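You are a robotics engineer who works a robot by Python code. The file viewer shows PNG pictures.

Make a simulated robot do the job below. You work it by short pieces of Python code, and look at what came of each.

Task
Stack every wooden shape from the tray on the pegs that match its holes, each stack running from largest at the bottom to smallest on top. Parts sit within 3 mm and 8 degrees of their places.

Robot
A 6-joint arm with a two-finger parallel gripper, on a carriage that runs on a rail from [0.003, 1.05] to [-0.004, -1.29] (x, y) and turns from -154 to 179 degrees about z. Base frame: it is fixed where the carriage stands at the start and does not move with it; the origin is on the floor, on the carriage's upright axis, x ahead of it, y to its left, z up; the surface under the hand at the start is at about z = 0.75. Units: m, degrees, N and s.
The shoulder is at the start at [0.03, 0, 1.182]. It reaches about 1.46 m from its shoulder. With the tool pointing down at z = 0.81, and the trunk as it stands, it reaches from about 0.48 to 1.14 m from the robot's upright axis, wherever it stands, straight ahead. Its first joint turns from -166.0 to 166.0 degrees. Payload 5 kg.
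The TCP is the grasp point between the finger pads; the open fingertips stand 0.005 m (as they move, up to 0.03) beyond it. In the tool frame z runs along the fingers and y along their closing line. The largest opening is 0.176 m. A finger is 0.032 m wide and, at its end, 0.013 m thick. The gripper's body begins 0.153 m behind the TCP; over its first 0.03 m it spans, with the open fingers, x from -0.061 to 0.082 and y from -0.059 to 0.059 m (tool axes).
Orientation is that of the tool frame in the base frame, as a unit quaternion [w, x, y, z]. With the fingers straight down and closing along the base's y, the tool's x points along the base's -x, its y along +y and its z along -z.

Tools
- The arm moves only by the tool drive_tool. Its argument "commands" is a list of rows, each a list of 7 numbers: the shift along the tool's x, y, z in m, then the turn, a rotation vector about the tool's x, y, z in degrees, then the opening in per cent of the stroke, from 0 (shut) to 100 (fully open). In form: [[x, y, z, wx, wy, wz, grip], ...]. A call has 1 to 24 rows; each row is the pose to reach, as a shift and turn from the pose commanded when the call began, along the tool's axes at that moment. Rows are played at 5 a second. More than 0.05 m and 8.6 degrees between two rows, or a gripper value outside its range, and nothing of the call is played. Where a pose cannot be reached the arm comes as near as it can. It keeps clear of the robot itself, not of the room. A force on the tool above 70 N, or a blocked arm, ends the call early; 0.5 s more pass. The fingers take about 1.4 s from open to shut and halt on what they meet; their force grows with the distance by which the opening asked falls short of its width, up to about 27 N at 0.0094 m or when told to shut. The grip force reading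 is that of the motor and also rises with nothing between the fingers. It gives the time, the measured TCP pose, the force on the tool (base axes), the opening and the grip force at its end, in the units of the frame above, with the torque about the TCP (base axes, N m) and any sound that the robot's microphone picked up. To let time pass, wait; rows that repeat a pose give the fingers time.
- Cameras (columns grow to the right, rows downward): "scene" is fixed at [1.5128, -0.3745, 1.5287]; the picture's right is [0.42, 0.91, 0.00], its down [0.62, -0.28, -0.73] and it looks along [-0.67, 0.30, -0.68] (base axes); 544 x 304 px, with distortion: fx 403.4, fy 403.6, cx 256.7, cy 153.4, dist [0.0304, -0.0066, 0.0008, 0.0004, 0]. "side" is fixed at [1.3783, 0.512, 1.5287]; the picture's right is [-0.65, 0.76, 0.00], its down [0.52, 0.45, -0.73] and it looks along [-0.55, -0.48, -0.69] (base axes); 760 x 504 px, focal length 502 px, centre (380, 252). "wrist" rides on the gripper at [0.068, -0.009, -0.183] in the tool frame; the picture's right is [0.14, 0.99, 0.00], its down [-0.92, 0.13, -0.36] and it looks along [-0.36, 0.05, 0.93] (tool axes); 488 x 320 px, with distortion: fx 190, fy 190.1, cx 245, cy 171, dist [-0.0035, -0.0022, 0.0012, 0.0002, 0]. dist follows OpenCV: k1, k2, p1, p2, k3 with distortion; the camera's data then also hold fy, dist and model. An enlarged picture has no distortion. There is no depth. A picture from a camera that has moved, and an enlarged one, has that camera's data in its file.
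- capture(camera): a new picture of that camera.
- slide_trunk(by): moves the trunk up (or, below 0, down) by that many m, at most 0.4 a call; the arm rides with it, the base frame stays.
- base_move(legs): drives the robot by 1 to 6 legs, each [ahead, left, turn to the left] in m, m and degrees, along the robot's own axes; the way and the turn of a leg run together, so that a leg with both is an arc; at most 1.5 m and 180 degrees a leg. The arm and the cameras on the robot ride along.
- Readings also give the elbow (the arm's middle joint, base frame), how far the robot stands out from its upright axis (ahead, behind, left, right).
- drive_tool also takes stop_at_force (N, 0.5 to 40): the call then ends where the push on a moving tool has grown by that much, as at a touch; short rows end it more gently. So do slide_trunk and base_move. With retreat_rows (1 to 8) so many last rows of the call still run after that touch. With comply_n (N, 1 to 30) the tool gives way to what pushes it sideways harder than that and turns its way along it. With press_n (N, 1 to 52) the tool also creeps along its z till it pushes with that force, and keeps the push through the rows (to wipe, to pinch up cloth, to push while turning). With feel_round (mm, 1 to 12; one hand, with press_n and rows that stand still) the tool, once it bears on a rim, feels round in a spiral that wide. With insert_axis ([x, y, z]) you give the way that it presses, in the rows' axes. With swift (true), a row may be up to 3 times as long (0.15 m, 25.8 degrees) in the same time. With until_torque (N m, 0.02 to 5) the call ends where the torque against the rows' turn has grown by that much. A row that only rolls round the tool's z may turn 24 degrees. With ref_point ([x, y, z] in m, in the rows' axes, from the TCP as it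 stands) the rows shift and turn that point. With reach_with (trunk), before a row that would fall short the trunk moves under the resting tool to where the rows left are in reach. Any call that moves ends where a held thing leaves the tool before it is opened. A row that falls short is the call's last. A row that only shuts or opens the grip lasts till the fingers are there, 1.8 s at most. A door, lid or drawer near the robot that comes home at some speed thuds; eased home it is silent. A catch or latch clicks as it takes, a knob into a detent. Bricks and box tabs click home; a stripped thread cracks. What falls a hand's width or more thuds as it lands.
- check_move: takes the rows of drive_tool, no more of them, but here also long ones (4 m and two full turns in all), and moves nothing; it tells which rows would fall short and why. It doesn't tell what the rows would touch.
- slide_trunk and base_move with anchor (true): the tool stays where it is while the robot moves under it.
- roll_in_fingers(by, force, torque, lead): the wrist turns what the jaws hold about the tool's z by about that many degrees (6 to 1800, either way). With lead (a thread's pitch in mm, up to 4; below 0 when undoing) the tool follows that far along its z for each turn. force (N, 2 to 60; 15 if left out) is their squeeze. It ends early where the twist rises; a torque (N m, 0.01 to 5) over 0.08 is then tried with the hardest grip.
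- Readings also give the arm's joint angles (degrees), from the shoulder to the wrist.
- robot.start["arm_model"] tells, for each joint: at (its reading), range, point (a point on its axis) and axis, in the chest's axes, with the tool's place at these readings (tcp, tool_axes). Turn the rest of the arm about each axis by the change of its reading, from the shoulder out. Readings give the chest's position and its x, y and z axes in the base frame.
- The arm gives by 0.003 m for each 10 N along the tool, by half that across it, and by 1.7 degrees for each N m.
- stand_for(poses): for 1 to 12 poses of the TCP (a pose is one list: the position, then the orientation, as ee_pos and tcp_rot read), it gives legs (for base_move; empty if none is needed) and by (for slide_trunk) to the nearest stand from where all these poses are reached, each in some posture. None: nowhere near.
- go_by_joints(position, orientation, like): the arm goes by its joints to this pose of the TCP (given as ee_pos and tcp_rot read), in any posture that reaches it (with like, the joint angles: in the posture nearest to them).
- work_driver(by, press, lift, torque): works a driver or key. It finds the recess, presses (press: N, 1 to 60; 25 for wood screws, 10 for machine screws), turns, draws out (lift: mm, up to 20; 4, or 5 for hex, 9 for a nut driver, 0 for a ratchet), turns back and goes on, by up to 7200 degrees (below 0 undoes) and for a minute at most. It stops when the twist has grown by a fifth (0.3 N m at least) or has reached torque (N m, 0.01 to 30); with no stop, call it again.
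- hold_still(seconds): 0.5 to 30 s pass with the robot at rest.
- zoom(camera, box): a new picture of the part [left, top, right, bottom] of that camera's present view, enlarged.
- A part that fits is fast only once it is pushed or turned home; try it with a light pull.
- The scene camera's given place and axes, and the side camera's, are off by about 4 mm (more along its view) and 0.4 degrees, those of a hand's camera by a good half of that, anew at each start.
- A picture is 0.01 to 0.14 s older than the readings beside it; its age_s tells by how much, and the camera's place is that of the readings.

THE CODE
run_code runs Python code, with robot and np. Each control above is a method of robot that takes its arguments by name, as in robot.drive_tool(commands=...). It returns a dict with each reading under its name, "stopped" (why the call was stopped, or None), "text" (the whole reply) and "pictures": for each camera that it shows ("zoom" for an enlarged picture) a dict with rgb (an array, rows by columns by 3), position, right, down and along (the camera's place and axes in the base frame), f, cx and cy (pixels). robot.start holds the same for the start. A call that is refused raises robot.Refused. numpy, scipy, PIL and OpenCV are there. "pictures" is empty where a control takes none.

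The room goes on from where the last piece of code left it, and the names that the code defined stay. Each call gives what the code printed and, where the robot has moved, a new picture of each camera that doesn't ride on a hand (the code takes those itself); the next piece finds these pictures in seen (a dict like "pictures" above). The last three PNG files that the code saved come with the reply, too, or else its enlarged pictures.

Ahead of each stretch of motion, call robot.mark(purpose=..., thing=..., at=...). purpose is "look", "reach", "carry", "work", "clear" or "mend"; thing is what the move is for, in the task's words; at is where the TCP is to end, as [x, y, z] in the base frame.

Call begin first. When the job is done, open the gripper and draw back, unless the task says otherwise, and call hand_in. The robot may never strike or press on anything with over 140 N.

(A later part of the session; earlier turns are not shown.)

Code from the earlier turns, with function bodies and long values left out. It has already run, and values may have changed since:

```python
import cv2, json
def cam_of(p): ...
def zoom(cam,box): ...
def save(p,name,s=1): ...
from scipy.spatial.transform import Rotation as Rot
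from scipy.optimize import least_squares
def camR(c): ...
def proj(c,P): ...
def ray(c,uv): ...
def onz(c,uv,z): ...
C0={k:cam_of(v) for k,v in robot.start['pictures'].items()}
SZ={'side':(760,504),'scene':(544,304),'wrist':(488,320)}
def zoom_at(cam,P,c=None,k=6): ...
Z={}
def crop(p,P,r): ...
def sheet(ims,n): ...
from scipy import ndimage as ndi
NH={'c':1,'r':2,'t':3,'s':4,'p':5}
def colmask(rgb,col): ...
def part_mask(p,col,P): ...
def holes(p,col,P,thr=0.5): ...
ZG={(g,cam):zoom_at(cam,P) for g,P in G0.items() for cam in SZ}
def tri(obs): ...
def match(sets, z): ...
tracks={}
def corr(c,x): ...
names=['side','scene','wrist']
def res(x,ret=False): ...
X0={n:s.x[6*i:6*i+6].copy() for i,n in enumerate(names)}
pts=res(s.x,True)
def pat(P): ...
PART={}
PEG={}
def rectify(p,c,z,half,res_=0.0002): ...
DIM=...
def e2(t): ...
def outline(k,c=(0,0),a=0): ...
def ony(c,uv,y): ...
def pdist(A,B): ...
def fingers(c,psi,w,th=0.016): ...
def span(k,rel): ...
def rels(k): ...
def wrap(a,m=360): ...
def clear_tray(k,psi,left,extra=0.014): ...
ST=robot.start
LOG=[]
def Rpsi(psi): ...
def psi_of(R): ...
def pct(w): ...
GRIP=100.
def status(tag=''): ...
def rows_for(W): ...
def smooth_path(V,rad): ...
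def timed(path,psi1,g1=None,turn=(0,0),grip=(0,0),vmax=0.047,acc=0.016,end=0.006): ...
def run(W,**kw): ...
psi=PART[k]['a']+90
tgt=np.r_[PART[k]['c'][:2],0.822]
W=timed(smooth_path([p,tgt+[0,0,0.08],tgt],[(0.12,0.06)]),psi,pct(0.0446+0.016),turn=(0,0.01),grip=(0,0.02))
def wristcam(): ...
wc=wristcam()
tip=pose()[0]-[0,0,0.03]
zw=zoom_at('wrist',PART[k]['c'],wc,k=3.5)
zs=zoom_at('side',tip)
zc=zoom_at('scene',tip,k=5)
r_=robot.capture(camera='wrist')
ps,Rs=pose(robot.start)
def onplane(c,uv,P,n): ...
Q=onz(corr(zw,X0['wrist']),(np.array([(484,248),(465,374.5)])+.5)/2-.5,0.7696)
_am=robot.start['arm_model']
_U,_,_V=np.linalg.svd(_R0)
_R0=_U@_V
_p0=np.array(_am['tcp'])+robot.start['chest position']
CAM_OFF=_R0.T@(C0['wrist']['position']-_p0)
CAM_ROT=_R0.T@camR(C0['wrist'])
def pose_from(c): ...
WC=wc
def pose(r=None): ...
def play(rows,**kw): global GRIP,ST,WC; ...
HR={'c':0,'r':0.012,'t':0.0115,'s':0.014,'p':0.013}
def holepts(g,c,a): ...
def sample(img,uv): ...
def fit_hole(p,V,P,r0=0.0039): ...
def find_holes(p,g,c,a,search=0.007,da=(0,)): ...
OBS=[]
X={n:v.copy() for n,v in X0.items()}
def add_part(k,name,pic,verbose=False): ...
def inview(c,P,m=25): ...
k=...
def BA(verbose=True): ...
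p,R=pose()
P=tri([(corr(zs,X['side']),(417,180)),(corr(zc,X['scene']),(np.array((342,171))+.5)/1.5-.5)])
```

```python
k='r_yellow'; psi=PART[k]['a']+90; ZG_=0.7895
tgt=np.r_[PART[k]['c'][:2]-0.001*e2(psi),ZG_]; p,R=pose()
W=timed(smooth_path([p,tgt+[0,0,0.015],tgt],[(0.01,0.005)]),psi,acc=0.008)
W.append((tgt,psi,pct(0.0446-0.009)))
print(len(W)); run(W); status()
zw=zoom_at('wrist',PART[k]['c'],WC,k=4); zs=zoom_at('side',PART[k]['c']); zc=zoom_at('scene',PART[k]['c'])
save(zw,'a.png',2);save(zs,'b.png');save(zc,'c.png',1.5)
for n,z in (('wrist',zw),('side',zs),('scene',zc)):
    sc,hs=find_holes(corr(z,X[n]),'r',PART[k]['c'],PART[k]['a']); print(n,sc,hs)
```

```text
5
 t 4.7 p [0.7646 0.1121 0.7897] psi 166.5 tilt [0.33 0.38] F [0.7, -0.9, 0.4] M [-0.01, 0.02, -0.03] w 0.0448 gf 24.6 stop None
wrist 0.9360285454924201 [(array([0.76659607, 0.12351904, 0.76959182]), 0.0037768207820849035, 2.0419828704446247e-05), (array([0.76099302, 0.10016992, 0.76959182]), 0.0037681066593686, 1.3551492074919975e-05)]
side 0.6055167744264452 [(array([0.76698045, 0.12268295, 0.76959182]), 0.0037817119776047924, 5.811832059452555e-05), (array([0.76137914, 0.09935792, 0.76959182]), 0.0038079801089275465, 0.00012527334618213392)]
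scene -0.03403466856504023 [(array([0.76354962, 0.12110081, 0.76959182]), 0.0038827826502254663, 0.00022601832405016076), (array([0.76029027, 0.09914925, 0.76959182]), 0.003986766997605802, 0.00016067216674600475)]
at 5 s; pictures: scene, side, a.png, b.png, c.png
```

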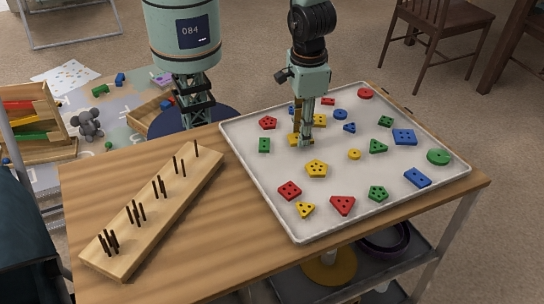

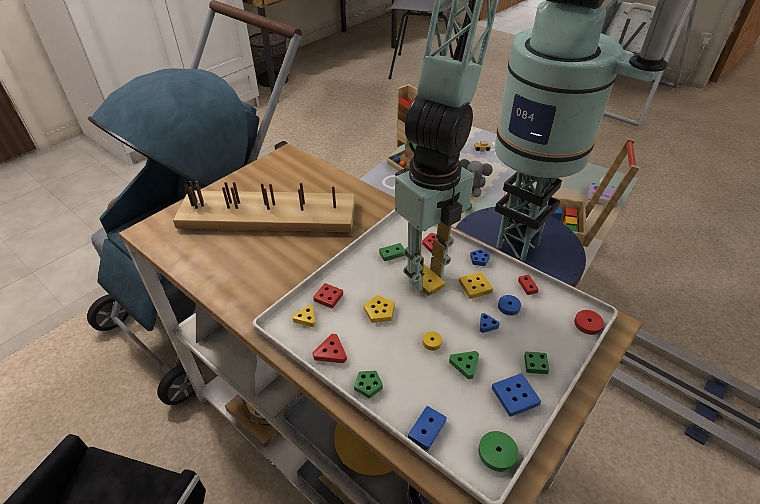

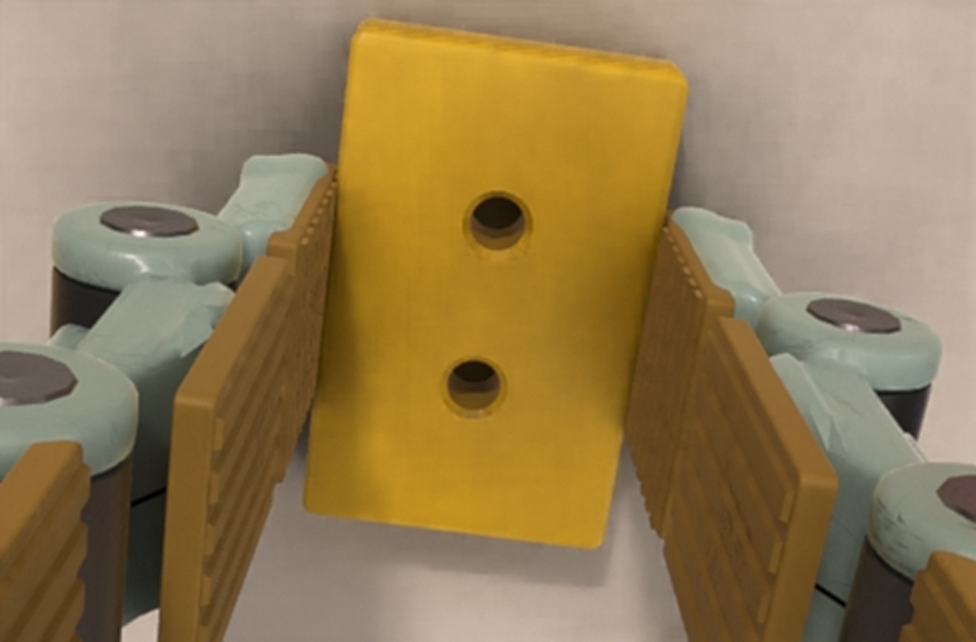

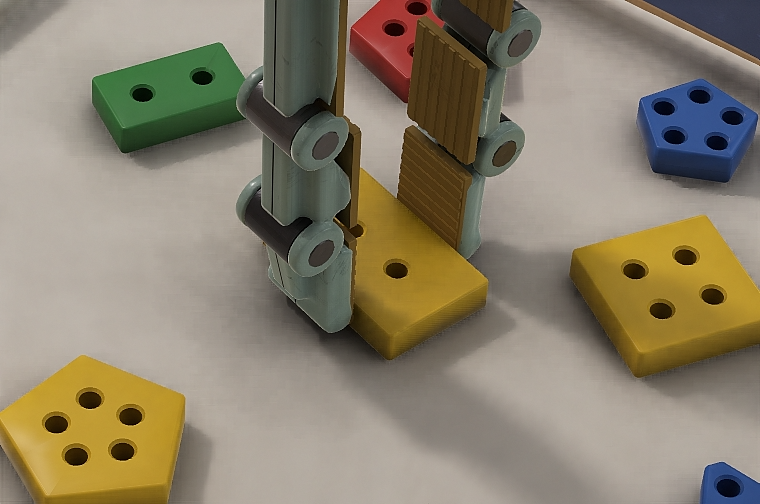

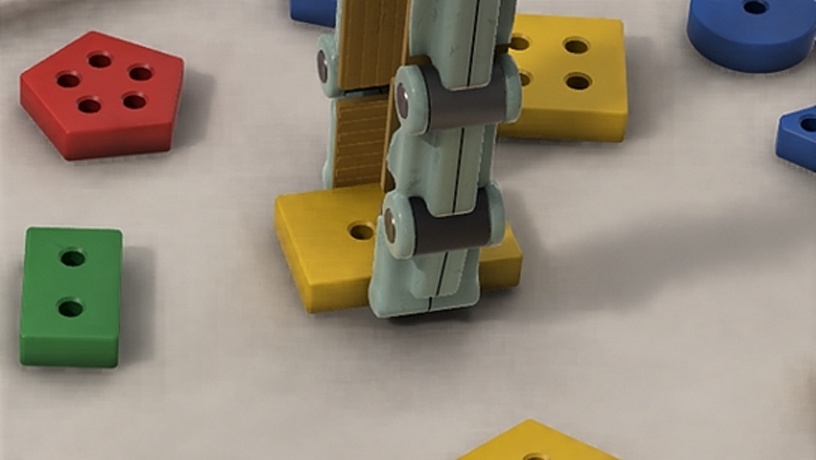

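```python
def compose(Pz,row):
    p,R=Pz; return p+R@np.array(row[:3]),R@Rot.from_rotvec(np.radians(row[3:6])).as_matrix()
def relrow(Pz,P,psi):
    p,R=Pz; return np.r_[R.T@(np.array(P)-p),np.degrees(Rot.from_matrix(R.T@Rpsi(psi)).as_rotvec())]
def pose_read(r):
    q=r['tcp_rot']; return np.array(r['ee_pos'],float),Rot.from_quat([q[1],q[2],q[3],q[0]]).as_matrix()
CM0=(_p0,Rpsi(90.))
CM1=compose(CM0,relrow(pose_read(robot.start),[0.76090595,0.11026627,0.822],166.44508))
CM2=compose(CM1,relrow(pose_from(wc),tgt,psi))
def show(t,Pz): print(t,Pz[0].round(4),round(psi_of(Pz[1]),2),np.degrees(Pz[1][:2,2]).round(2))
for cm,r,c in ((CM0,robot.start,C0['wrist']),(CM1,LOG[0],wc),(CM2,LOG[1],WC)):
    show('cmd ',cm); show('read',pose_read(r)); show('cam ',pose_from(c))
for k in ['c_blue','r_green','t_yellow','t_red','t_blue','s_red','p_red','p_blue','p_yellow','p_green']:
    if inview(WC,PART[k]['c']): add_part(k,'wrist',zoom_at('wrist',PART[k]['c'],WC),True)
XV={}
def vid(c): return tuple(np.round(c['position'],4))
def BA(verbose=True):
    keys=list(PART)+list(PEG); ki={k:i for i,k in enumerate(keys)}; ALL={**PART,**PEG}
    views=list(dict.fromkeys(vid(o[3]) for o in OBS if o[2]=='wrist')); nv=len(views); nk=3*len(keys)
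    vi=np.array([views.index(vid(o[3])) if o[2]=='wrist' else nv for o in OBS])
    oi=np.array([ki[o[0]] for o in OBS]); ang=np.array([o[1]*360/NH[o[0][0]] for o in OBS]); rad=np.array([HR[o[0][0]] for o in OBS]); isp=np.array([len(o[0])==1 for o in OBS])
    ci=np.array([names.index(o[2]) for o in OBS]); Rc=np.array([camR(o[3]) for o in OBS]); pc=np.array([o[3]['position'] for o in OBS]); f=np.array([o[3]['f'] for o in OBS]); uv=np.array([o[4]-[o[3]['cx'],o[3]['cy']] for o in OBS])
    def fun(x):
        Xc=x[:18].reshape(3,6); K=x[20:20+nk].reshape(-1,3); Vw=x[20+nk:].reshape(-1,6); Xo=Xc[ci]+np.vstack([Vw,np.zeros(6)])[vi]
        P=np.c_[K[oi,:2]+rad[:,None]*e2(np.degrees(K[oi,2])+ang),np.where(isp,x[19],x[18])]
        q=np.einsum('ni,nij->nj',P-pc,Rc)-Xo[:,:3]; q=np.einsum('ni,nij->nj',q,Rot.from_rotvec(Xo[:,3:]).as_matrix())
        e=(q[:,:2]-uv/f[:,None]*q[:,2:])/np.where(isp,0.0002,0.0001)[:,None]
        pr=Xc/np.array([[0.003]*3+[0.005]*3])/np.array([[1],[1],[0.6]])
        return np.r_[e.ravel(),pr.ravel(),(Vw/np.array([0.0006]*3+[0.003]*3)).ravel()]
    x0=np.r_[np.concatenate([X[n] for n in names]),PART['c_red']['c'][2],PEG['c']['c'][2],np.concatenate([[*ALL[k]['c'][:2],np.radians(ALL[k]['a'])] for k in keys]),np.concatenate([XV.get(v,np.zeros(6)) for v in views])]
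    s=least_squares(fun,x0,x_scale=0.001,loss='soft_l1',f_scale=2.5)
    for i,n in enumerate(names): X[n]=s.x[6*i:6*i+6]
    for k,v in zip(keys,s.x[20:20+nk].reshape(-1,3)):
        ALL[k]['c']=np.r_[v[:2],s.x[19 if len(k)==1 else 18]]; ALL[k]['a']=0 if k[0]=='c' else np.degrees(v[2])
    for v,xv in zip(views,s.x[20+nk:].reshape(-1,6)): XV[v]=xv
    e=s.fun[:2*len(OBS)].reshape(-1,2)*0.1
    if verbose:
        for i,n in enumerate(names): print(n,(X[n][:3]*1000).round(1),np.degrees(X[n][3:]).round(2),'rms mm',np.sqrt((e[ci==i]**2).mean()).round(3))
        for v in views: print(v,(XV[v][:3]*1000).round(2),np.degrees(XV[v][3:]).round(2))
        print('z',s.x[18:20].round(4)); print({g:(PEG[g]['c'][:2].round(4).tolist(),round(PEG[g]['a'],1)) for g in PEG})
BA()
for c in (C0['wrist'],wc,WC): show('fit ',pose_from(corr(c,XV[vid(c)])))
save(WC,'a.png',2)
```

```text
cmd  [0.6932 0.1003 1.0183] 90.0 [0. 0.]
read [0.692  0.1012 1.019 ] 89.89 [0. 0.]
cam  [0.6932 0.1003 1.0183] 90.01 [0.01 0.  ]
cmd  [0.7621 0.1095 0.8213] 166.56 [0. 0.]
read [0.7615 0.1097 0.8198] 166.6 [-0.11 -0.23]
cam  [0.7623 0.1105 0.8211] 166.47 [-0.13 -0.17]
cmd  [0.7643 0.1101 0.7897] 166.45 [0.13 0.17]
read [0.7637 0.1102 0.7895] 166.44 [0.2 0.3]
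cam  [0.7646 0.1121 0.7897] 166.5 [0.33 0.38]
r_green wrist True 1.07 [(4.14, 0.18), (3.8, 0.01)] [-0.5  0.6  0. ]
s_red wrist True 1.02 [(3.81, 0.02), (3.81, 0.02), (3.81, 0.01), (3.81, 0.01)] [0.1 0.9 0. ]
p_red wrist True 1.18 [(3.8, 0.0), (3.79, 0.01), (3.79, 0.01), (3.79, 0.02), (3.79, 0.02)] [-0.4  0.6  0. ]
p_blue wrist True 0.99 [(3.8, 0.01), (3.81, 0.01), (3.8, 0.01), (3.81, 0.03), (3.8, 0.01)] [-0.5  0.6  0. ]
p_yellow wrist True 0.9 [(3.81, 0.02), (3.81, 0.01), (3.8, 0.01), (3.8, 0.01), (3.81, 0.02)] [-0.1  1.1  0. ]
p_green wrist True 0.8 [(3.7, 0.07), (3.69, 0.05), (3.71, 0.07), (3.72, 0.06), (3.71, 0.08)] [0.7 1.8 0. ]
side [1.4 3.6 0.2] [0.18 0.01 0.36] rms mm 0.033
scene [-0.1 -0.9 -5.5] [-0.14  0.1   0.04] rms mm 0.047
wrist [-0.4  1.3  1. ] [-0.04  0.11  0.03] rms mm 0.059
(0.6254, 0.0918, 1.2009) [-0.22  0.05 -0.11] [-0.07 -0.03  0.  ]
(0.7551, 0.0432, 1.0039) [0.44 0.25 0.06] [-0.03  0.04 -0.07]
(0.756, 0.043, 0.9718) [-0.25 -0.17  0.15] [0.05 0.09 0.09]
z [0.7689 0.8418]
{'c': ([0.7275, -0.1902], 0), 'r': ([0.7753, -0.2505], 38.1), 't': ([0.8255, -0.3141], 38.2), 's': ([0.8795, -0.3822], -6.9), 'p': ([0.9335, -0.4504], -33.9)}
fit  [0.6935 0.1    1.0185] 89.99 [ 0.08 -0.02]
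fit  [0.7617 0.1109 0.8211] 166.55 [-0.15 -0.15]
fit  [0.7645 0.1118 0.7894] 166.45 [0.21 0.33]
at 5 s; pictures: a.png
```

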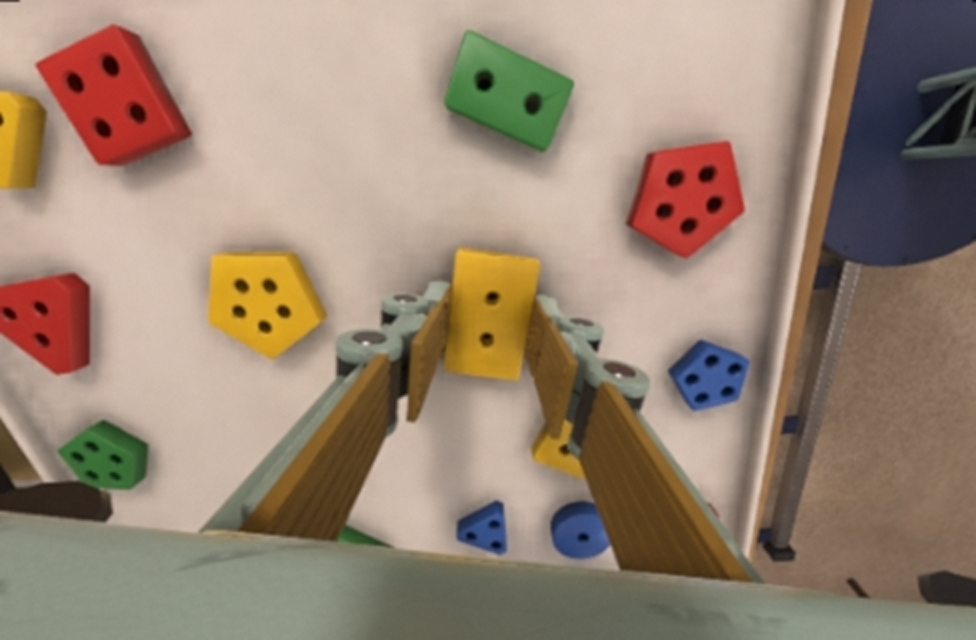

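```python
CMD=CM2
def rows_for(W): return [[float(v) for v in np.r_[relrow(CMD,P,psi),g]] for P,psi,g in W]
def play(rows,**kw):
    global ST,GRIP,WC,CMD
    ST=robot.drive_tool(commands=rows,**kw); WC=wristcam()
    CMD=compose(CMD,rows[-1])
    if ST['stopped']:
        CMD=pose(); print('STOP:',ST['text'][:400])
    else: GRIP=rows[-1][6]
    LOG.append({**{k:v for k,v in ST.items() if k!='pictures'},'cmd':CMD,'act':pose()}); return ST
def status(tag=''):
    p,R=pose(); print(tag,'t',ST['time_s'],'p',p.round(4),'err',((p-CMD[0])*1e3).round(1),'psi',round(psi_of(R),2),'tilt',np.degrees(R[:2,2]).round(2),'F',ST['ft_force'],'M',ST['moment'],'w',ST['gripper_width'],'gf',ST['finger_force'],'stop',ST['stopped'],[ (k,v) for k,v in ST.items() if 'sound' in k or 'hear' in k])
def timed(path,psi1,g1=None,turn=(0,0),grip=(0,0),vmax=0.047,acc=0.016):
    s=np.r_[0,np.cumsum(np.linalg.norm(np.diff(path,axis=0),axis=1))]; L=s[-1]
    psi0=psi_of(CMD[1]); g0=GRIP; g1=g0 if g1 is None else g1
    u=np.linspace(0,L,1500)
    def ramp(u,m):
        x=np.clip((u-m[0])/max(L-m[0]-m[1],1e-6),0,1); return 0.6*x+0.4*x*x*(3-2*x)
    ps=psi0+(psi1-psi0)*ramp(u,turn)
    v=np.minimum(vmax,7.8/np.maximum(np.abs(np.gradient(ps,u)),1e-6))
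    v=np.minimum(v,np.sqrt(0.003**2+2*acc*u)); v=np.minimum(v,np.sqrt(0.001**2+2*0.8*acc*(L-u)))
    t=np.r_[0,np.cumsum(np.diff(u)/((v[1:]+v[:-1])/2))]; n=int(np.ceil(t[-1]))
    us=np.interp(np.arange(1,n+1)/n*t[-1],t,u)
    return [(np.array([np.interp(x,s,path[:,j]) for j in range(3)]),psi0+(psi1-psi0)*ramp(x,turn),g0+(g1-g0)*ramp(x,grip)) for x in us]
def meas_held(k,c,a):
    z=zoom_at('wrist',c,WC,k=4); sc,hs=find_holes(corr(z,X['wrist']),k[0],c,a,search=0.005,da=(0,) if k[0]=='c' else (-8,-4,0,4,8))
    c2,r,a2=pat([h[0] for h in hs]); n=NH[k[0]]; a2=a+wrap(a2-a,360/n) if n>1 else a
    ok=sc>0.35 and all(0.0034<r_<0.0042 and e<0.00012 for P,r_,e in hs)
    p,R=pose(); off=R.T@(c2-p); rel=a2-psi_of(R)
    print('  held',ok,round(sc,2),'off',(off*1e3).round(2),'rel',round(rel,2),'pattern r',round(r*1e3,2),'hole r',round(np.mean([h[1] for h in hs])*1e3,2))
    return dict(ok=ok,c=c2,a=a2,off=off,rel=rel,pic=z)
k='r_yellow'; HD=meas_held(k,PART[k]['c'],PART[k]['a'])
def carry(k,aim):
    g=k[0]; psi=aim-HD['rel']; R=Rpsi(psi)
    tgt=np.r_[PEG[g]['c'][:2],PEG[g]['c'][2]+0.0115+0.007]-R@HD['off']; p=CMD[0]; zc=0.915
    W=timed(smooth_path([p,[*p[:2],zc],[*tgt[:2],zc],tgt],[(0.105,0.14),(0.07,0.028)]),psi,turn=(0.035,0.025))
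    robot.mark(purpose='carry',thing=thing(k),at=[float(tgt[0]),float(tgt[1]),float(0.8137+level(k)*0.0125)])
    run(W); status('hover')
def level(k): return [j for j in DIM if j[0]==k[0]].index(k)
def thing(k): return ['largest','second largest','third largest','smallest'][level(k)]+' wooden '+{'c':'disc','r':'rectangle','t':'triangle','s':'square','p':'pentagon'}[k[0]]+' ('+k[2:]+')'
carry(k,PEG['r']['a'])
p,R=pose(); H2=meas_held(k,p+R@HD['off'],psi_of(R)+HD['rel']); print(H2['c']-PEG['r']['c'],H2['a'])
zs=zoom_at('side',PEG['r']['c']); zc=zoom_at('scene',PEG['r']['c'])
for n,z in (('side',zs),('scene',zc)):
    sc,hs=find_holes(corr(z,X[n]),'r',H2['c'],H2['a']); print(n,sc,[((h[0]-q)*1e3).round(2) for h,q in zip(hs,holepts('r',H2['c'],H2['a']))],[h[1:] for h in hs])
save(zoom_at('wrist',H2['c'],WC,k=1.7),'a.png',2);save(zs,'b.png');save(zc,'c.png',1.5)
```

```text
held True 0.97 off [ 1.75  0.53 20.78] rel -90.06 pattern r 12.01 hole r 3.78
hover t 7.7 p [ 0.7785 -0.25    0.8812] err [ 1.4 -0.1  0.2] psi 128.18 tilt [-0.11  0.02] F [0.9, 0.0, -0.7] M [-0.01, 0.02, -0.02] w 0.0448 gf 24.2 stop None []
  held False 0.17 off [ 1.4   0.72 20.78] rel -88.04 pattern r 12.75 hole r 4.05
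[0.00153196 0.00026244 0.01868219] 40.138763719172516
side 0.8574804377668603 [array([0.9 , 0.02, 0.  ]), array([0.24, 0.43, 0.  ])] [(0.0037355480417718702, 5.9529953132081946e-05), (0.0037308930594306656, 9.089305943066513e-05)]
scene 0.33611467788251737 [array([ 0.56, -0.76,  0.  ]), array([1.35, 0.58, 0.  ])] [(0.00380718473046398, 4.6163096110827953e-05), (0.004141975966979252, 9.980664875901572e-05)]
at 8 s; pictures: scene, side, a.png, b.png, c.png
```

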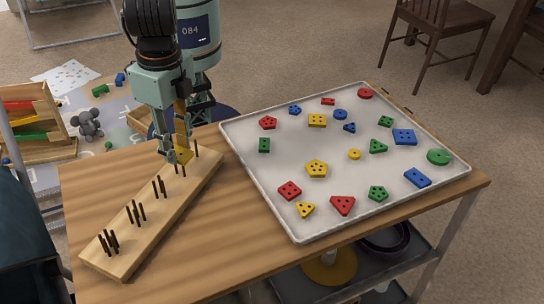

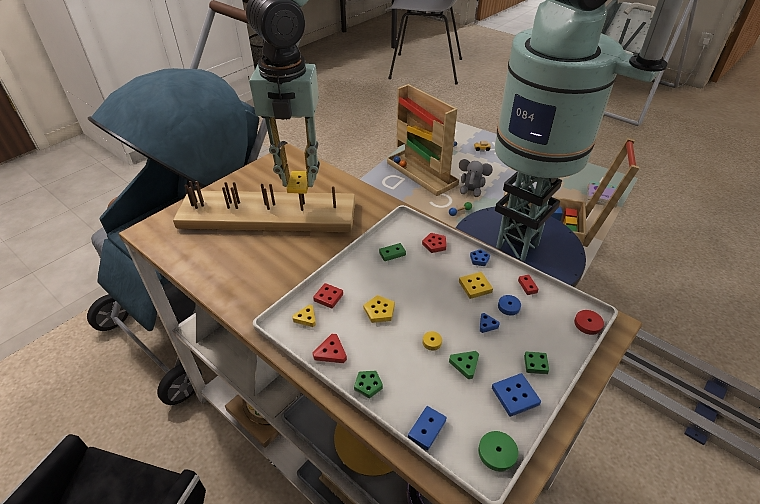

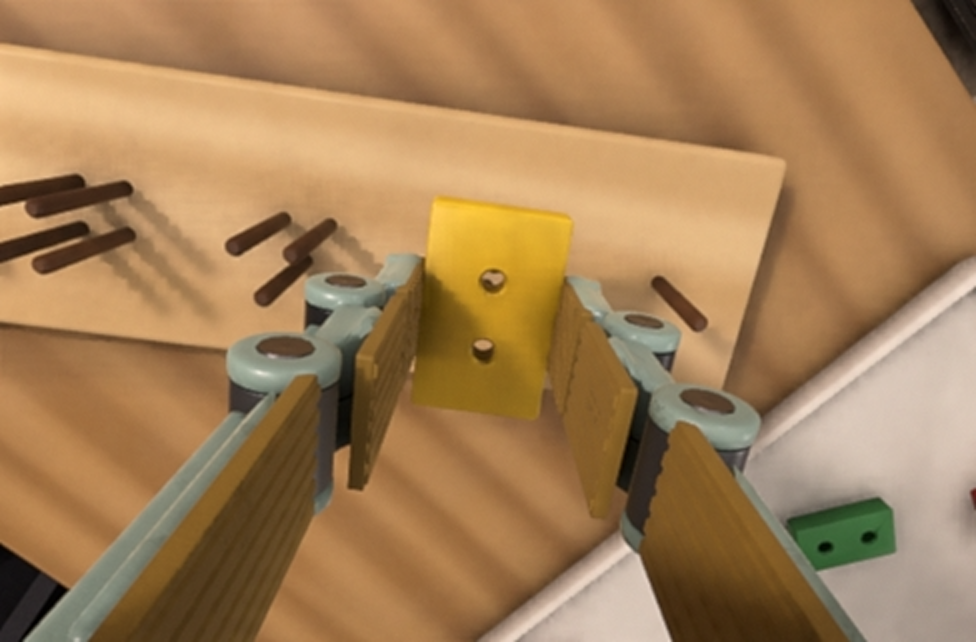

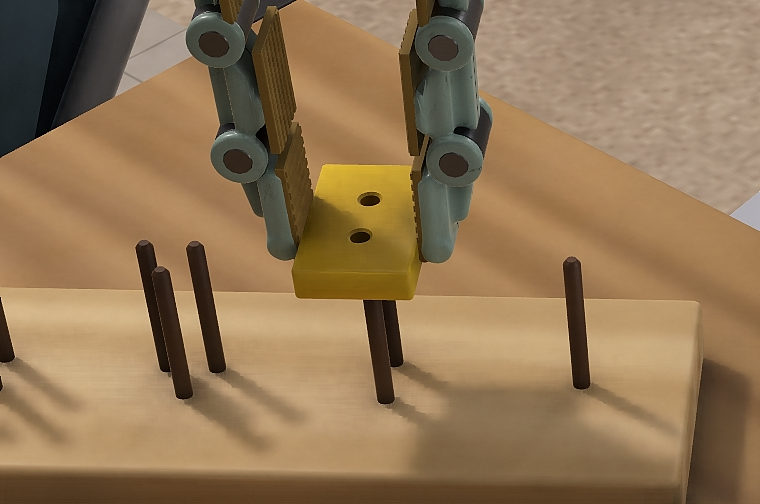

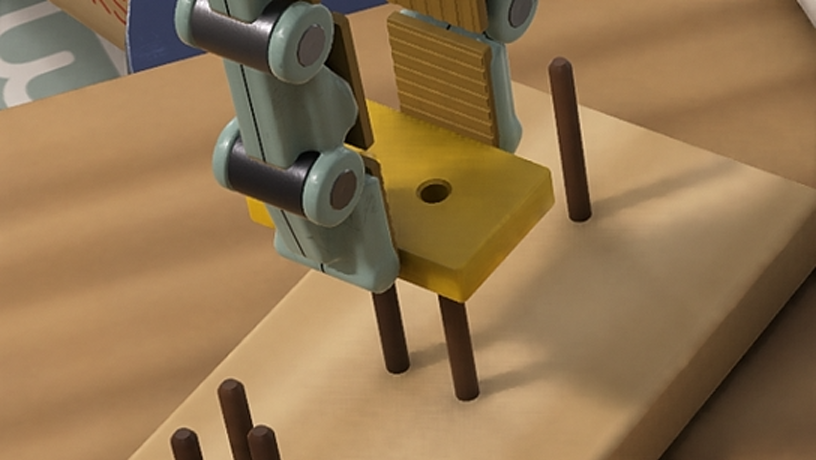

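```python
def fit_tip(p,P,search=0.003):
    B=p['rgb'].astype(float); Bl=np.log(B[...,2]+10)
    gs=np.arange(-search,search+1e-9,0.0001); S=np.array(np.meshgrid(gs,gs)).reshape(2,-1).T
    def val(o,dz=0):
        Q=(P[:2]+S[:,None]+o[None]).reshape(-1,2); return sample(Bl,proj(p,np.c_[Q,np.full(len(Q),P[2]+dz)])).reshape(len(S),-1)
    vi=val(np.vstack([[0,0],0.0012*e2(np.arange(0,360,30.))]))
    az=np.degrees(np.arctan2(*(p['position']-P)[1::-1]))
    vo=val(0.0022*e2(az+np.arange(-105,106,15.)),-0.0008)
    sc=vi.mean(1)-vo.mean(1)-1.5*vi.std(1)-0.5*vo.std(1)
    mx=np.log(B.max(2)+10); Q=P[:2]+S; sc-=5*np.maximum(0,sample(mx,proj(p,np.c_[Q,np.full(len(Q),P[2])]))-np.log(160))
    i=sc.argmax(); return P+np.r_[S[i],0],sc[i]
def tips(g,name,pic,draw=True):
    p=corr(pic,X[name]); im=cv2.resize(pic['rgb'],None,fx=2,fy=2,interpolation=cv2.INTER_CUBIC); out=[]
    for i,P in enumerate(holepts(g,PEG[g]['c'],PEG[g]['a'])):
        Q,sc=fit_tip(p,P); out.append((i,Q,sc,Q-P,proj(p,Q)[0]))
        o=np.c_[Q[:2]+0.0017*e2(np.arange(0,360,20.)),np.full(18,Q[2])]
        cv2.polylines(im,[((proj(p,o)*2+0.5)*16).astype(np.int32)],True,(0,255,0),1,cv2.LINE_AA,4)
    u,v=proj(p,PEG[g]['c'])[0]*2
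    return out,cv2.getRectSubPix(im,(400,400),(float(u),float(v)))
ims=[];TT={}
for g in 'cts':
    pic=zoom_at('wrist',PEG[g]['c'],WC); o,im=tips(g,'wrist',pic); ims.append(im); TT[g]=(pic,o)
    print(g,[(round(t[2],2),(t[3][:2]*1e3).round(1).tolist()) for t in o])
for cam in ('side','scene'):
  for g in PEG:
    o,im=tips(g,cam,ZG[g,cam]); ims.append(im); print(cam,g,[(round(t[2],2),(t[3][:2]*1e3).round(1).tolist()) for t in o])
save(sheet(ims,4),'a.png')
save(np.hstack([HD['pic']['rgb'],zoom_at('wrist',pose()[0]+pose()[1]@HD['off'],WC,k=4)['rgb']]),'b.png',1.5)
```

```text
c [(0.32, [-0.3, -0.5])]
t [(0.29, [-0.3, -0.2]), (0.33, [-0.2, -0.3]), (0.33, [-0.2, -0.1])]
s [(0.2, [0.1, -0.5]), (0.17, [0.0, -0.5]), (0.29, [0.0, -0.6]), (0.3, [0.2, -0.6])]
side c [(0.3, [0.1, -0.1])]
side r [(0.41, [0.3, -0.1]), (0.47, [0.2, -0.2])]
side t [(0.57, [0.4, 0.0]), (0.59, [0.2, 0.0]), (0.57, [0.3, 0.0])]
side s [(0.78, [0.1, 0.1]), (0.61, [0.3, 0.0]), (0.64, [0.3, -0.2]), (0.73, [0.4, 0.0])]
side p [(0.85, [0.2, -0.1]), (0.8, [0.1, -0.2]), (0.75, [0.3, -0.2]), (0.77, [0.1, -0.4]), (0.72, [0.2, -0.1])]
scene c [(0.26, [0.3, -0.6])]
scene r [(0.25, [0.2, -0.4]), (0.36, [0.2, -0.5])]
scene t [(0.38, [0.2, -0.4]), (0.4, [0.3, -0.5]), (0.4, [0.3, -0.2])]
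scene s [(0.45, [0.2, -0.3]), (0.43, [0.2, -0.3]), (0.4, [0.3, -0.3]), (0.47, [0.3, -0.5])]
scene p [(0.49, [0.3, -0.1]), (0.49, [0.2, -0.2]), (0.51, [0.1, -0.4]), (0.5, [0.3, -0.3]), (0.5, [0.3, -0.2])]
at 8 s; pictures: a.png, b.png
```

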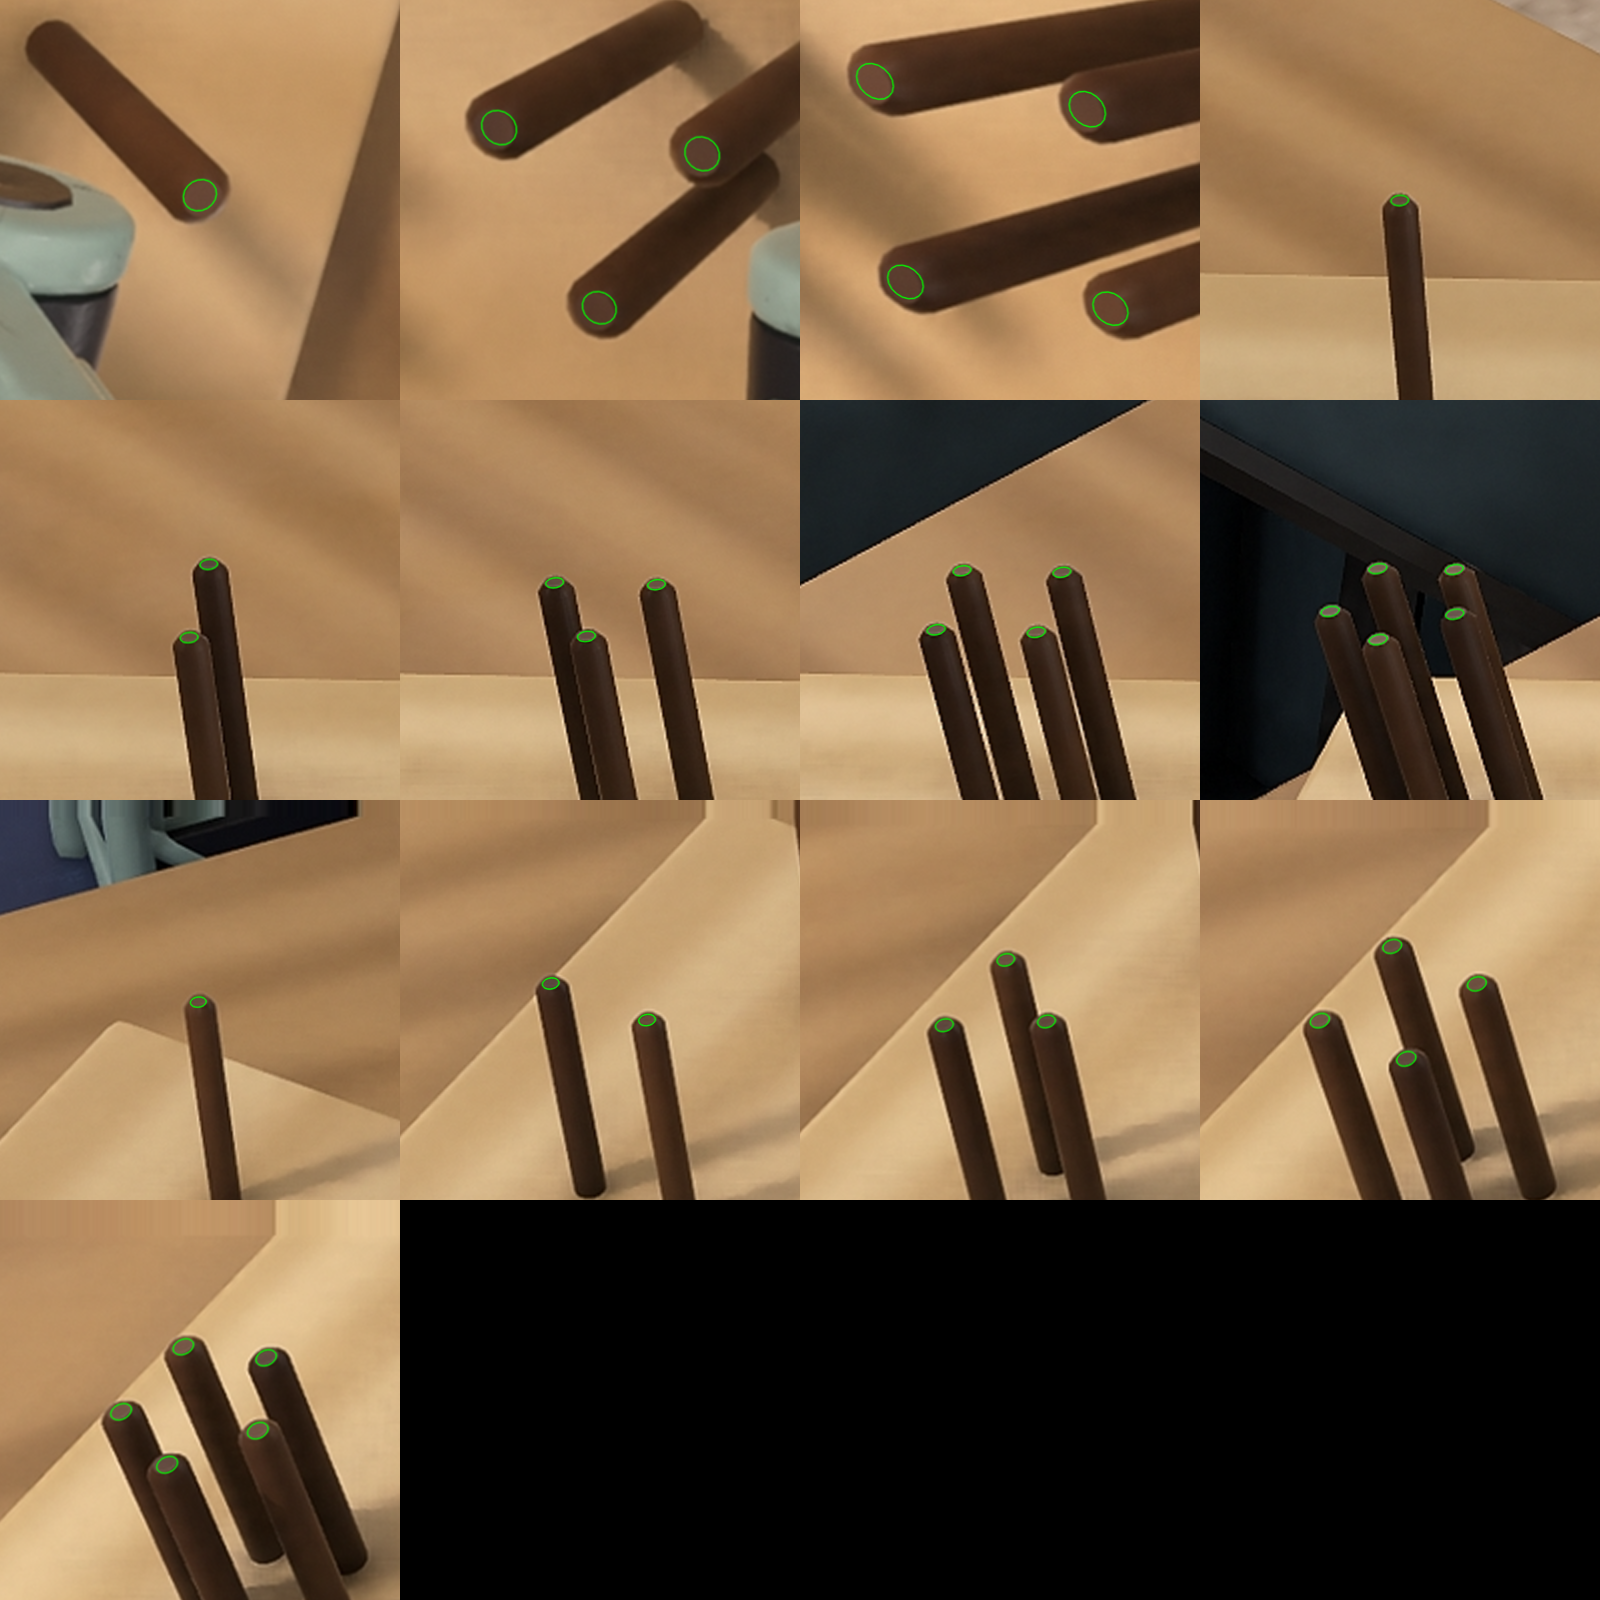

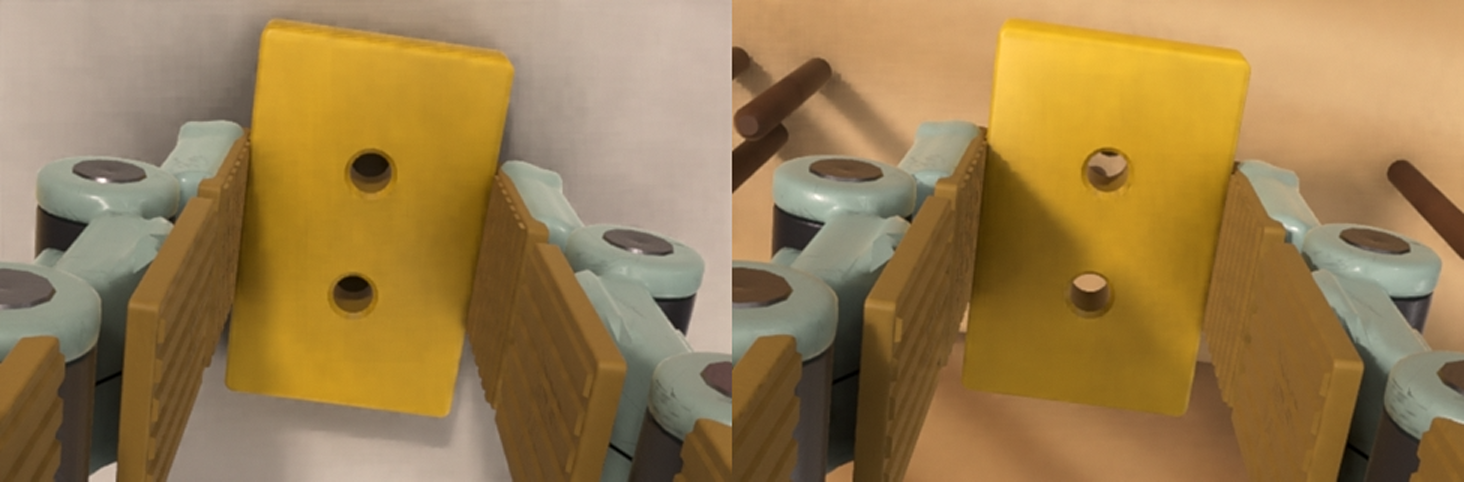

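```python
OBS[:]=[o for o in OBS if len(o[0])>1]
for cam in ('side','scene','wrist'):
    for g in (PEG if cam!='wrist' else 'cr'):
        for t in tips(g,cam,ZG[g,cam])[0]: OBS.append((g,t[0],cam,cam_of(ZG[g,cam]),t[4]))
for g,(pic,o) in TT.items():
    for t in o: OBS.append((g,t[0],'wrist',cam_of(pic),t[4]))
add_part('r_green','wrist',zoom_at('wrist',PART['r_green']['c'],WC),True)
BA()
pg,Rg=pose_from(HD['pic']); sc,hs=find_holes(corr(HD['pic'],X['wrist']),'r',PART['r_yellow']['c'],PART['r_yellow']['a'])
HD['off']=Rg.T@(pat([h[0] for h in hs])[0]-pg); print(HD['off'])
p,R=pose_from(corr(WC,XV[vid(WC)])); e=p+R@HD['off']-PEG['r']['c']; print(e)
psi=psi_of(CMD[1]); t1=CMD[0]-[e[0],e[1],0.004]
run([(t1,psi,GRIP)]); status()
p,R=pose(); e=p+R@HD['off']-PEG['r']['c']; print(e)
if np.linalg.norm(e[:2])<0.0012:
    run([(np.r_[t1[:2],z],psi,GRIP) for z in np.linspace(t1[2],0.8125,14)[1:]],stop_at_force=6); status()
zs=zoom_at('side',PEG['r']['c']-[0,0,0.03]); zc=zoom_at('scene',PEG['r']['c']-[0,0,0.03])
save(zoom_at('wrist',pose()[0]-[0,0,0.02],WC,k=3),'a.png',2);save(zs,'b.png');save(zc,'c.png',1.5)
```

```text
r_green wrist True 0.94 [(3.76, 0.04), (3.75, 0.04)] [-0.1  0.3  0. ]
side [0.7 3.4 0.2] [0.18 0.06 0.39] rms mm 0.03
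scene [-1.  -1.  -5.4] [-0.14  0.14  0.08] rms mm 0.046
wrist [-0.3  1.3  1. ] [-0.02  0.11  0.08] rms mm 0.057
(0.6254, 0.0918, 1.2009) [-0.07 -0.07 -0.24] [-0.08 -0.05  0.01]
(0.7551, 0.0432, 1.0039) [0.52 0.27 0.  ] [-0.04  0.02 -0.06]
(0.756, 0.043, 0.9718) [-0.17 -0.15  0.09] [0.04 0.07 0.1 ]
(0.7308, -0.2986, 1.0639) [-0.3   0.09  0.26] [0.06 0.07 0.03]
z [0.7689 0.8416]
{'c': ([0.7272, -0.1905], 0), 'r': ([0.775, -0.2509], 38.2), 't': ([0.825, -0.3144], 38.4), 's': ([0.879, -0.3826], -6.7), 'p': ([0.933, -0.4508], -33.7)}
[0.00179418 0.00061944 0.02076747]
[0.00164553 0.00025871 0.01859127]
 t 8.4 p [ 0.7752 -0.2507  0.877 ] err [-0.2 -0.6 -0. ] psi 128.14 tilt [-0.26  0.13] F [-0.1, 0.5, -0.4] M [0.02, 0.0, 0.02] w 0.0448 gf 23.9 stop None []
[-0.00163821 -0.00042759  0.01464434]
at 8 s; pictures: scene, side, a.png, b.png, c.png
```

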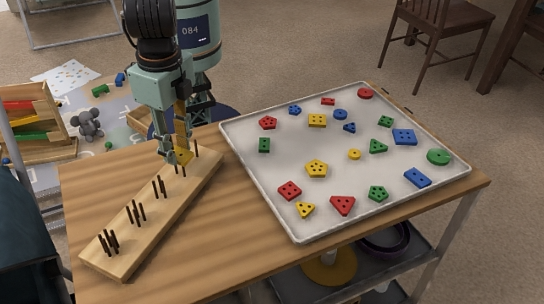

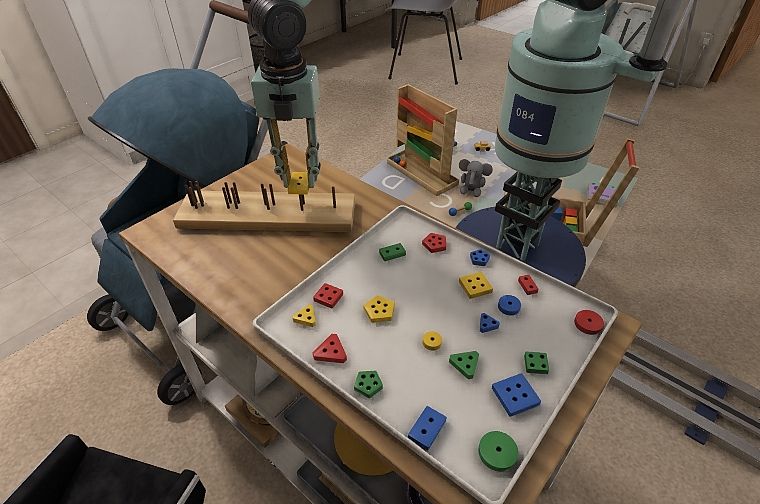

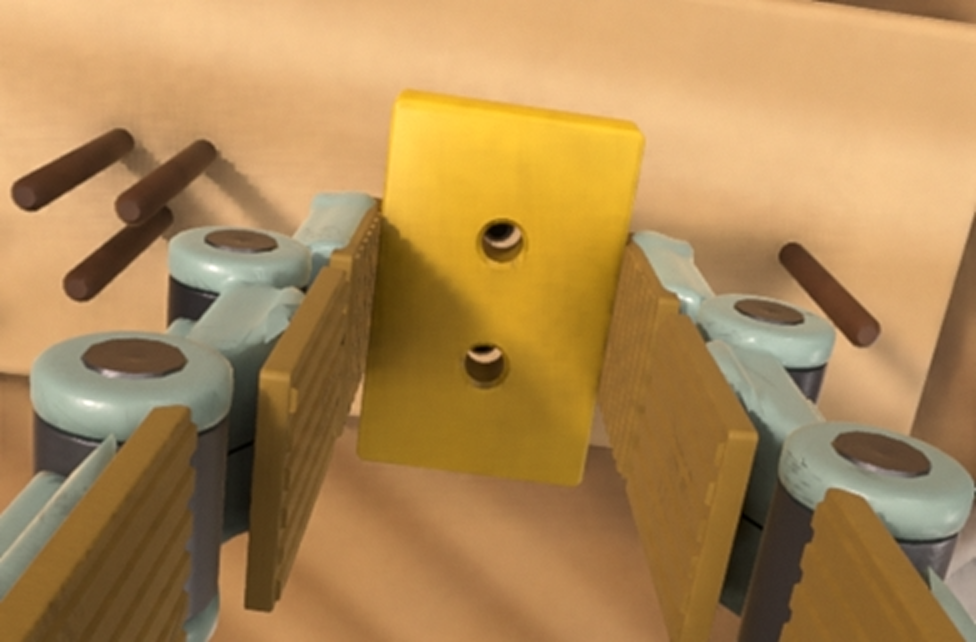

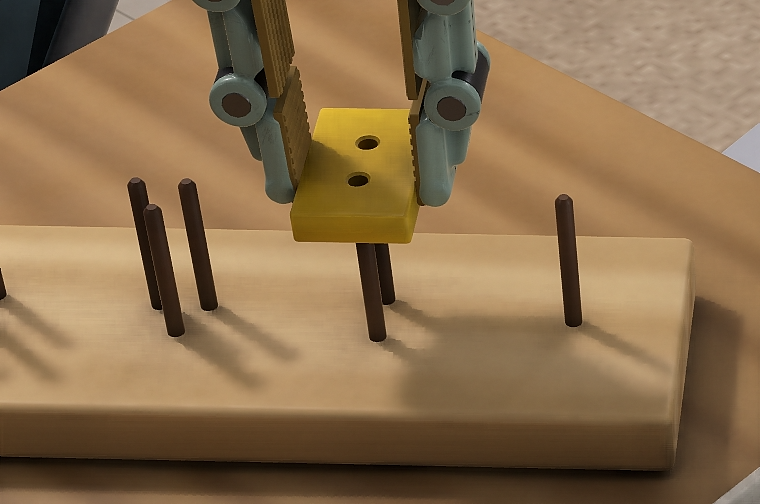

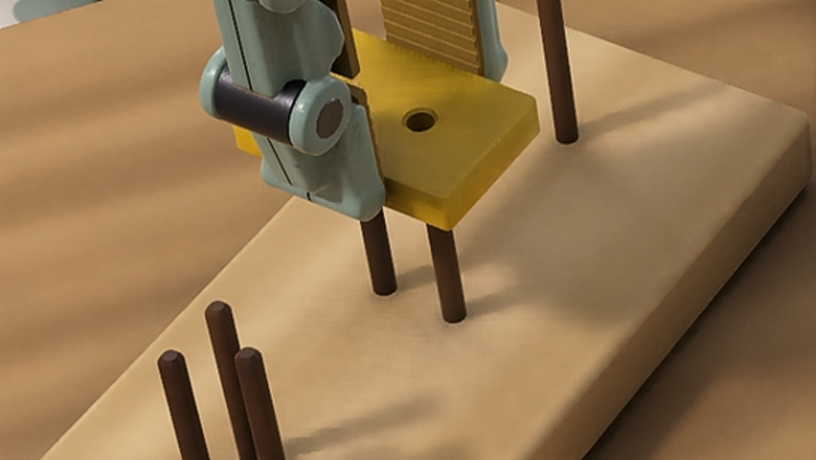

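```python
def wrist_shift(groups,verbose=True):
    D=[]
    for g in groups:
        if not inview(WC,PEG[g]['c'],15): continue
        o,_=tips(g,'wrist',zoom_at('wrist',PEG[g]['c'],WC))
        if verbose: print('   ',g,[(round(t[2],2),(t[3][:2]*1e3).round(1).tolist()) for t in o])
        D+=[t[3] for t in o if t[2]>0.15]
    return np.median(D,0) if D else None
print(wrist_shift('cts'))
p,R=pose(); c=p+R@HD['off']; a=psi_of(R)+HD['rel']
for n,z in (('side',zs),('scene',zc)):
    sc,hs=find_holes(corr(z,X[n]),'r',c,a); print(n,sc,[((h[0]-q)*1e3).round(2) for h,q in zip(hs,holepts('r',PEG['r']['c'],PEG['r']['a']))],[h[1:] for h in hs])
for l in LOG: print(l['ee_pos'],l['joint angles'],l['chest position'],l['elbow'],l.get('cmd',[0])[0],l.get('act',[0])[0])
```

```text
c [(0.32, [-0.7, -0.3])]
    t [(0.3, [-0.8, -0.5]), (0.33, [-0.8, -0.5]), (0.32, [-0.8, -0.5])]
    s [(0.17, [-0.8, -0.6]), (0.13, [-0.8, -0.4]), (0.26, [-0.8, -0.7]), (0.27, [-0.7, -0.5])]
[-0.0008 -0.0005  0.    ]
side 0.9509788200255929 [array([-0.5 ,  0.79, 14.64]), array([-0.66,  0.62, 14.64])] [(0.0037680803291945055, 7.624420299403808e-05), (0.0037599625081347786, 7.902171971881588e-05)]
scene 0.3963752436542918 [array([-0.51, -0.07, 14.64]), array([ 0.67,  0.66, 14.64])] [(0.003806686056220892, 5.9399547852212074e-05), (0.003985778256987996, 0.00022043713622567113)]
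[0.7615, 0.1097, 0.8198] [-8.6, 49.2, 0.0, 108.7, -0.5, 22.3, -67.5] [0.0011, -0.0, 1.1817] [0.5475, 0.0769, 1.5706] 0 0
[0.7637, 0.1102, 0.7895] [-8.5, 51.7, 0.0, 108.3, 0.7, 19.8, -68.6] [0.001, -0.0, 1.1817] [0.5648, 0.0801, 1.5497] 0 0
[0.7774, -0.2502, 0.8796] [18.5, 47.1, 0.0, 101.5, -0.2, 31.6, -56.6] [0.0011, -0.0, 1.1817] [0.5103, -0.1636, 1.5915] [ 0.7770529  -0.24983756  0.88103786] [ 0.77846444 -0.24995004  0.88121685]
[0.7752, -0.2514, 0.8753] [18.6, 47.2, 0.0, 101.9, 0.0, 31.1, -56.8] [0.0011, -0.0, 1.1817] [0.5081, -0.1602, 1.5924] [ 0.77540737 -0.25009626  0.87703786] [ 0.77523487 -0.25073144  0.8769904 ]
at 8 s; pictures: 144_zoom.png, 145_zoom.png, 146_zoom.png
```

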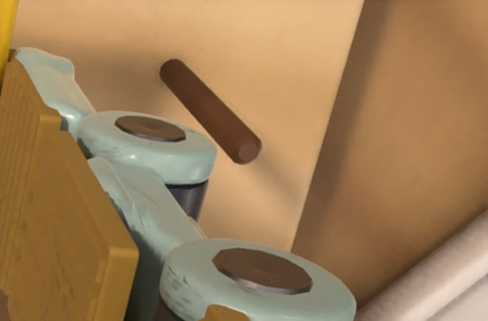

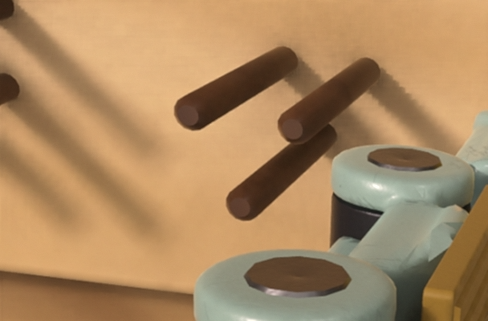

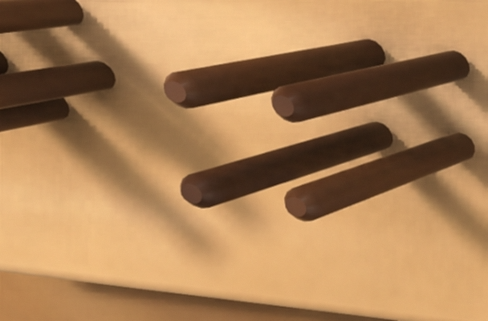

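```python
t1=CMD[0]+[0.0004,0,0]
run([(np.r_[t1[:2],z],psi,GRIP) for z in np.linspace(t1[2],0.8120,14)[1:]],stop_at_force=7); status()
zs=zoom_at('side',PEG['r']['c']-[0,0,0.03]); zc=zoom_at('scene',PEG['r']['c']-[0,0,0.04])
save(zoom_at('wrist',pose()[0]-[0,0,0.02],WC,k=3),'a.png',2);save(zs,'b.png');save(zc,'c.png',1.5)
```

```text
STOP: time_s: 11.8
ee_pos: [0.7758, -0.2511, 0.8121]
tcp_rot: [0.001, -0.327, 0.945, 0.0]
ft_force: [0.0, -0.2, 1.2]
moment: [-0.03, -0.07, 0.06]
gripper_width: 0.0448
finger_force: 24.2
joint angles: [18.6, 51.7, 0.0, 102.1, 0.2, 26.1, -57.0]
elbow: [0.5372, -0.1717, 1.5488]
joints allow a turn about the tool's z of: [230.0, -110.0]
trunk travel left (down, up): [-0.149, 0.201]
robot x, y, heading: [-0
 t 11.8 p [ 0.7763 -0.2513  0.8135] err [0. 0. 0.] psi 128.14 tilt [0.2  0.15] F [0.0, -0.2, 1.2] M [-0.03, -0.07, 0.06] w 0.0448 gf 24.2 stop stopped in row 13: the force on the tool changed by as much as was asked; the commanded pose now lies on the row's line, as far along as the tool got []
at 12 s; pictures: scene, side, a.png, b.png, c.png
```

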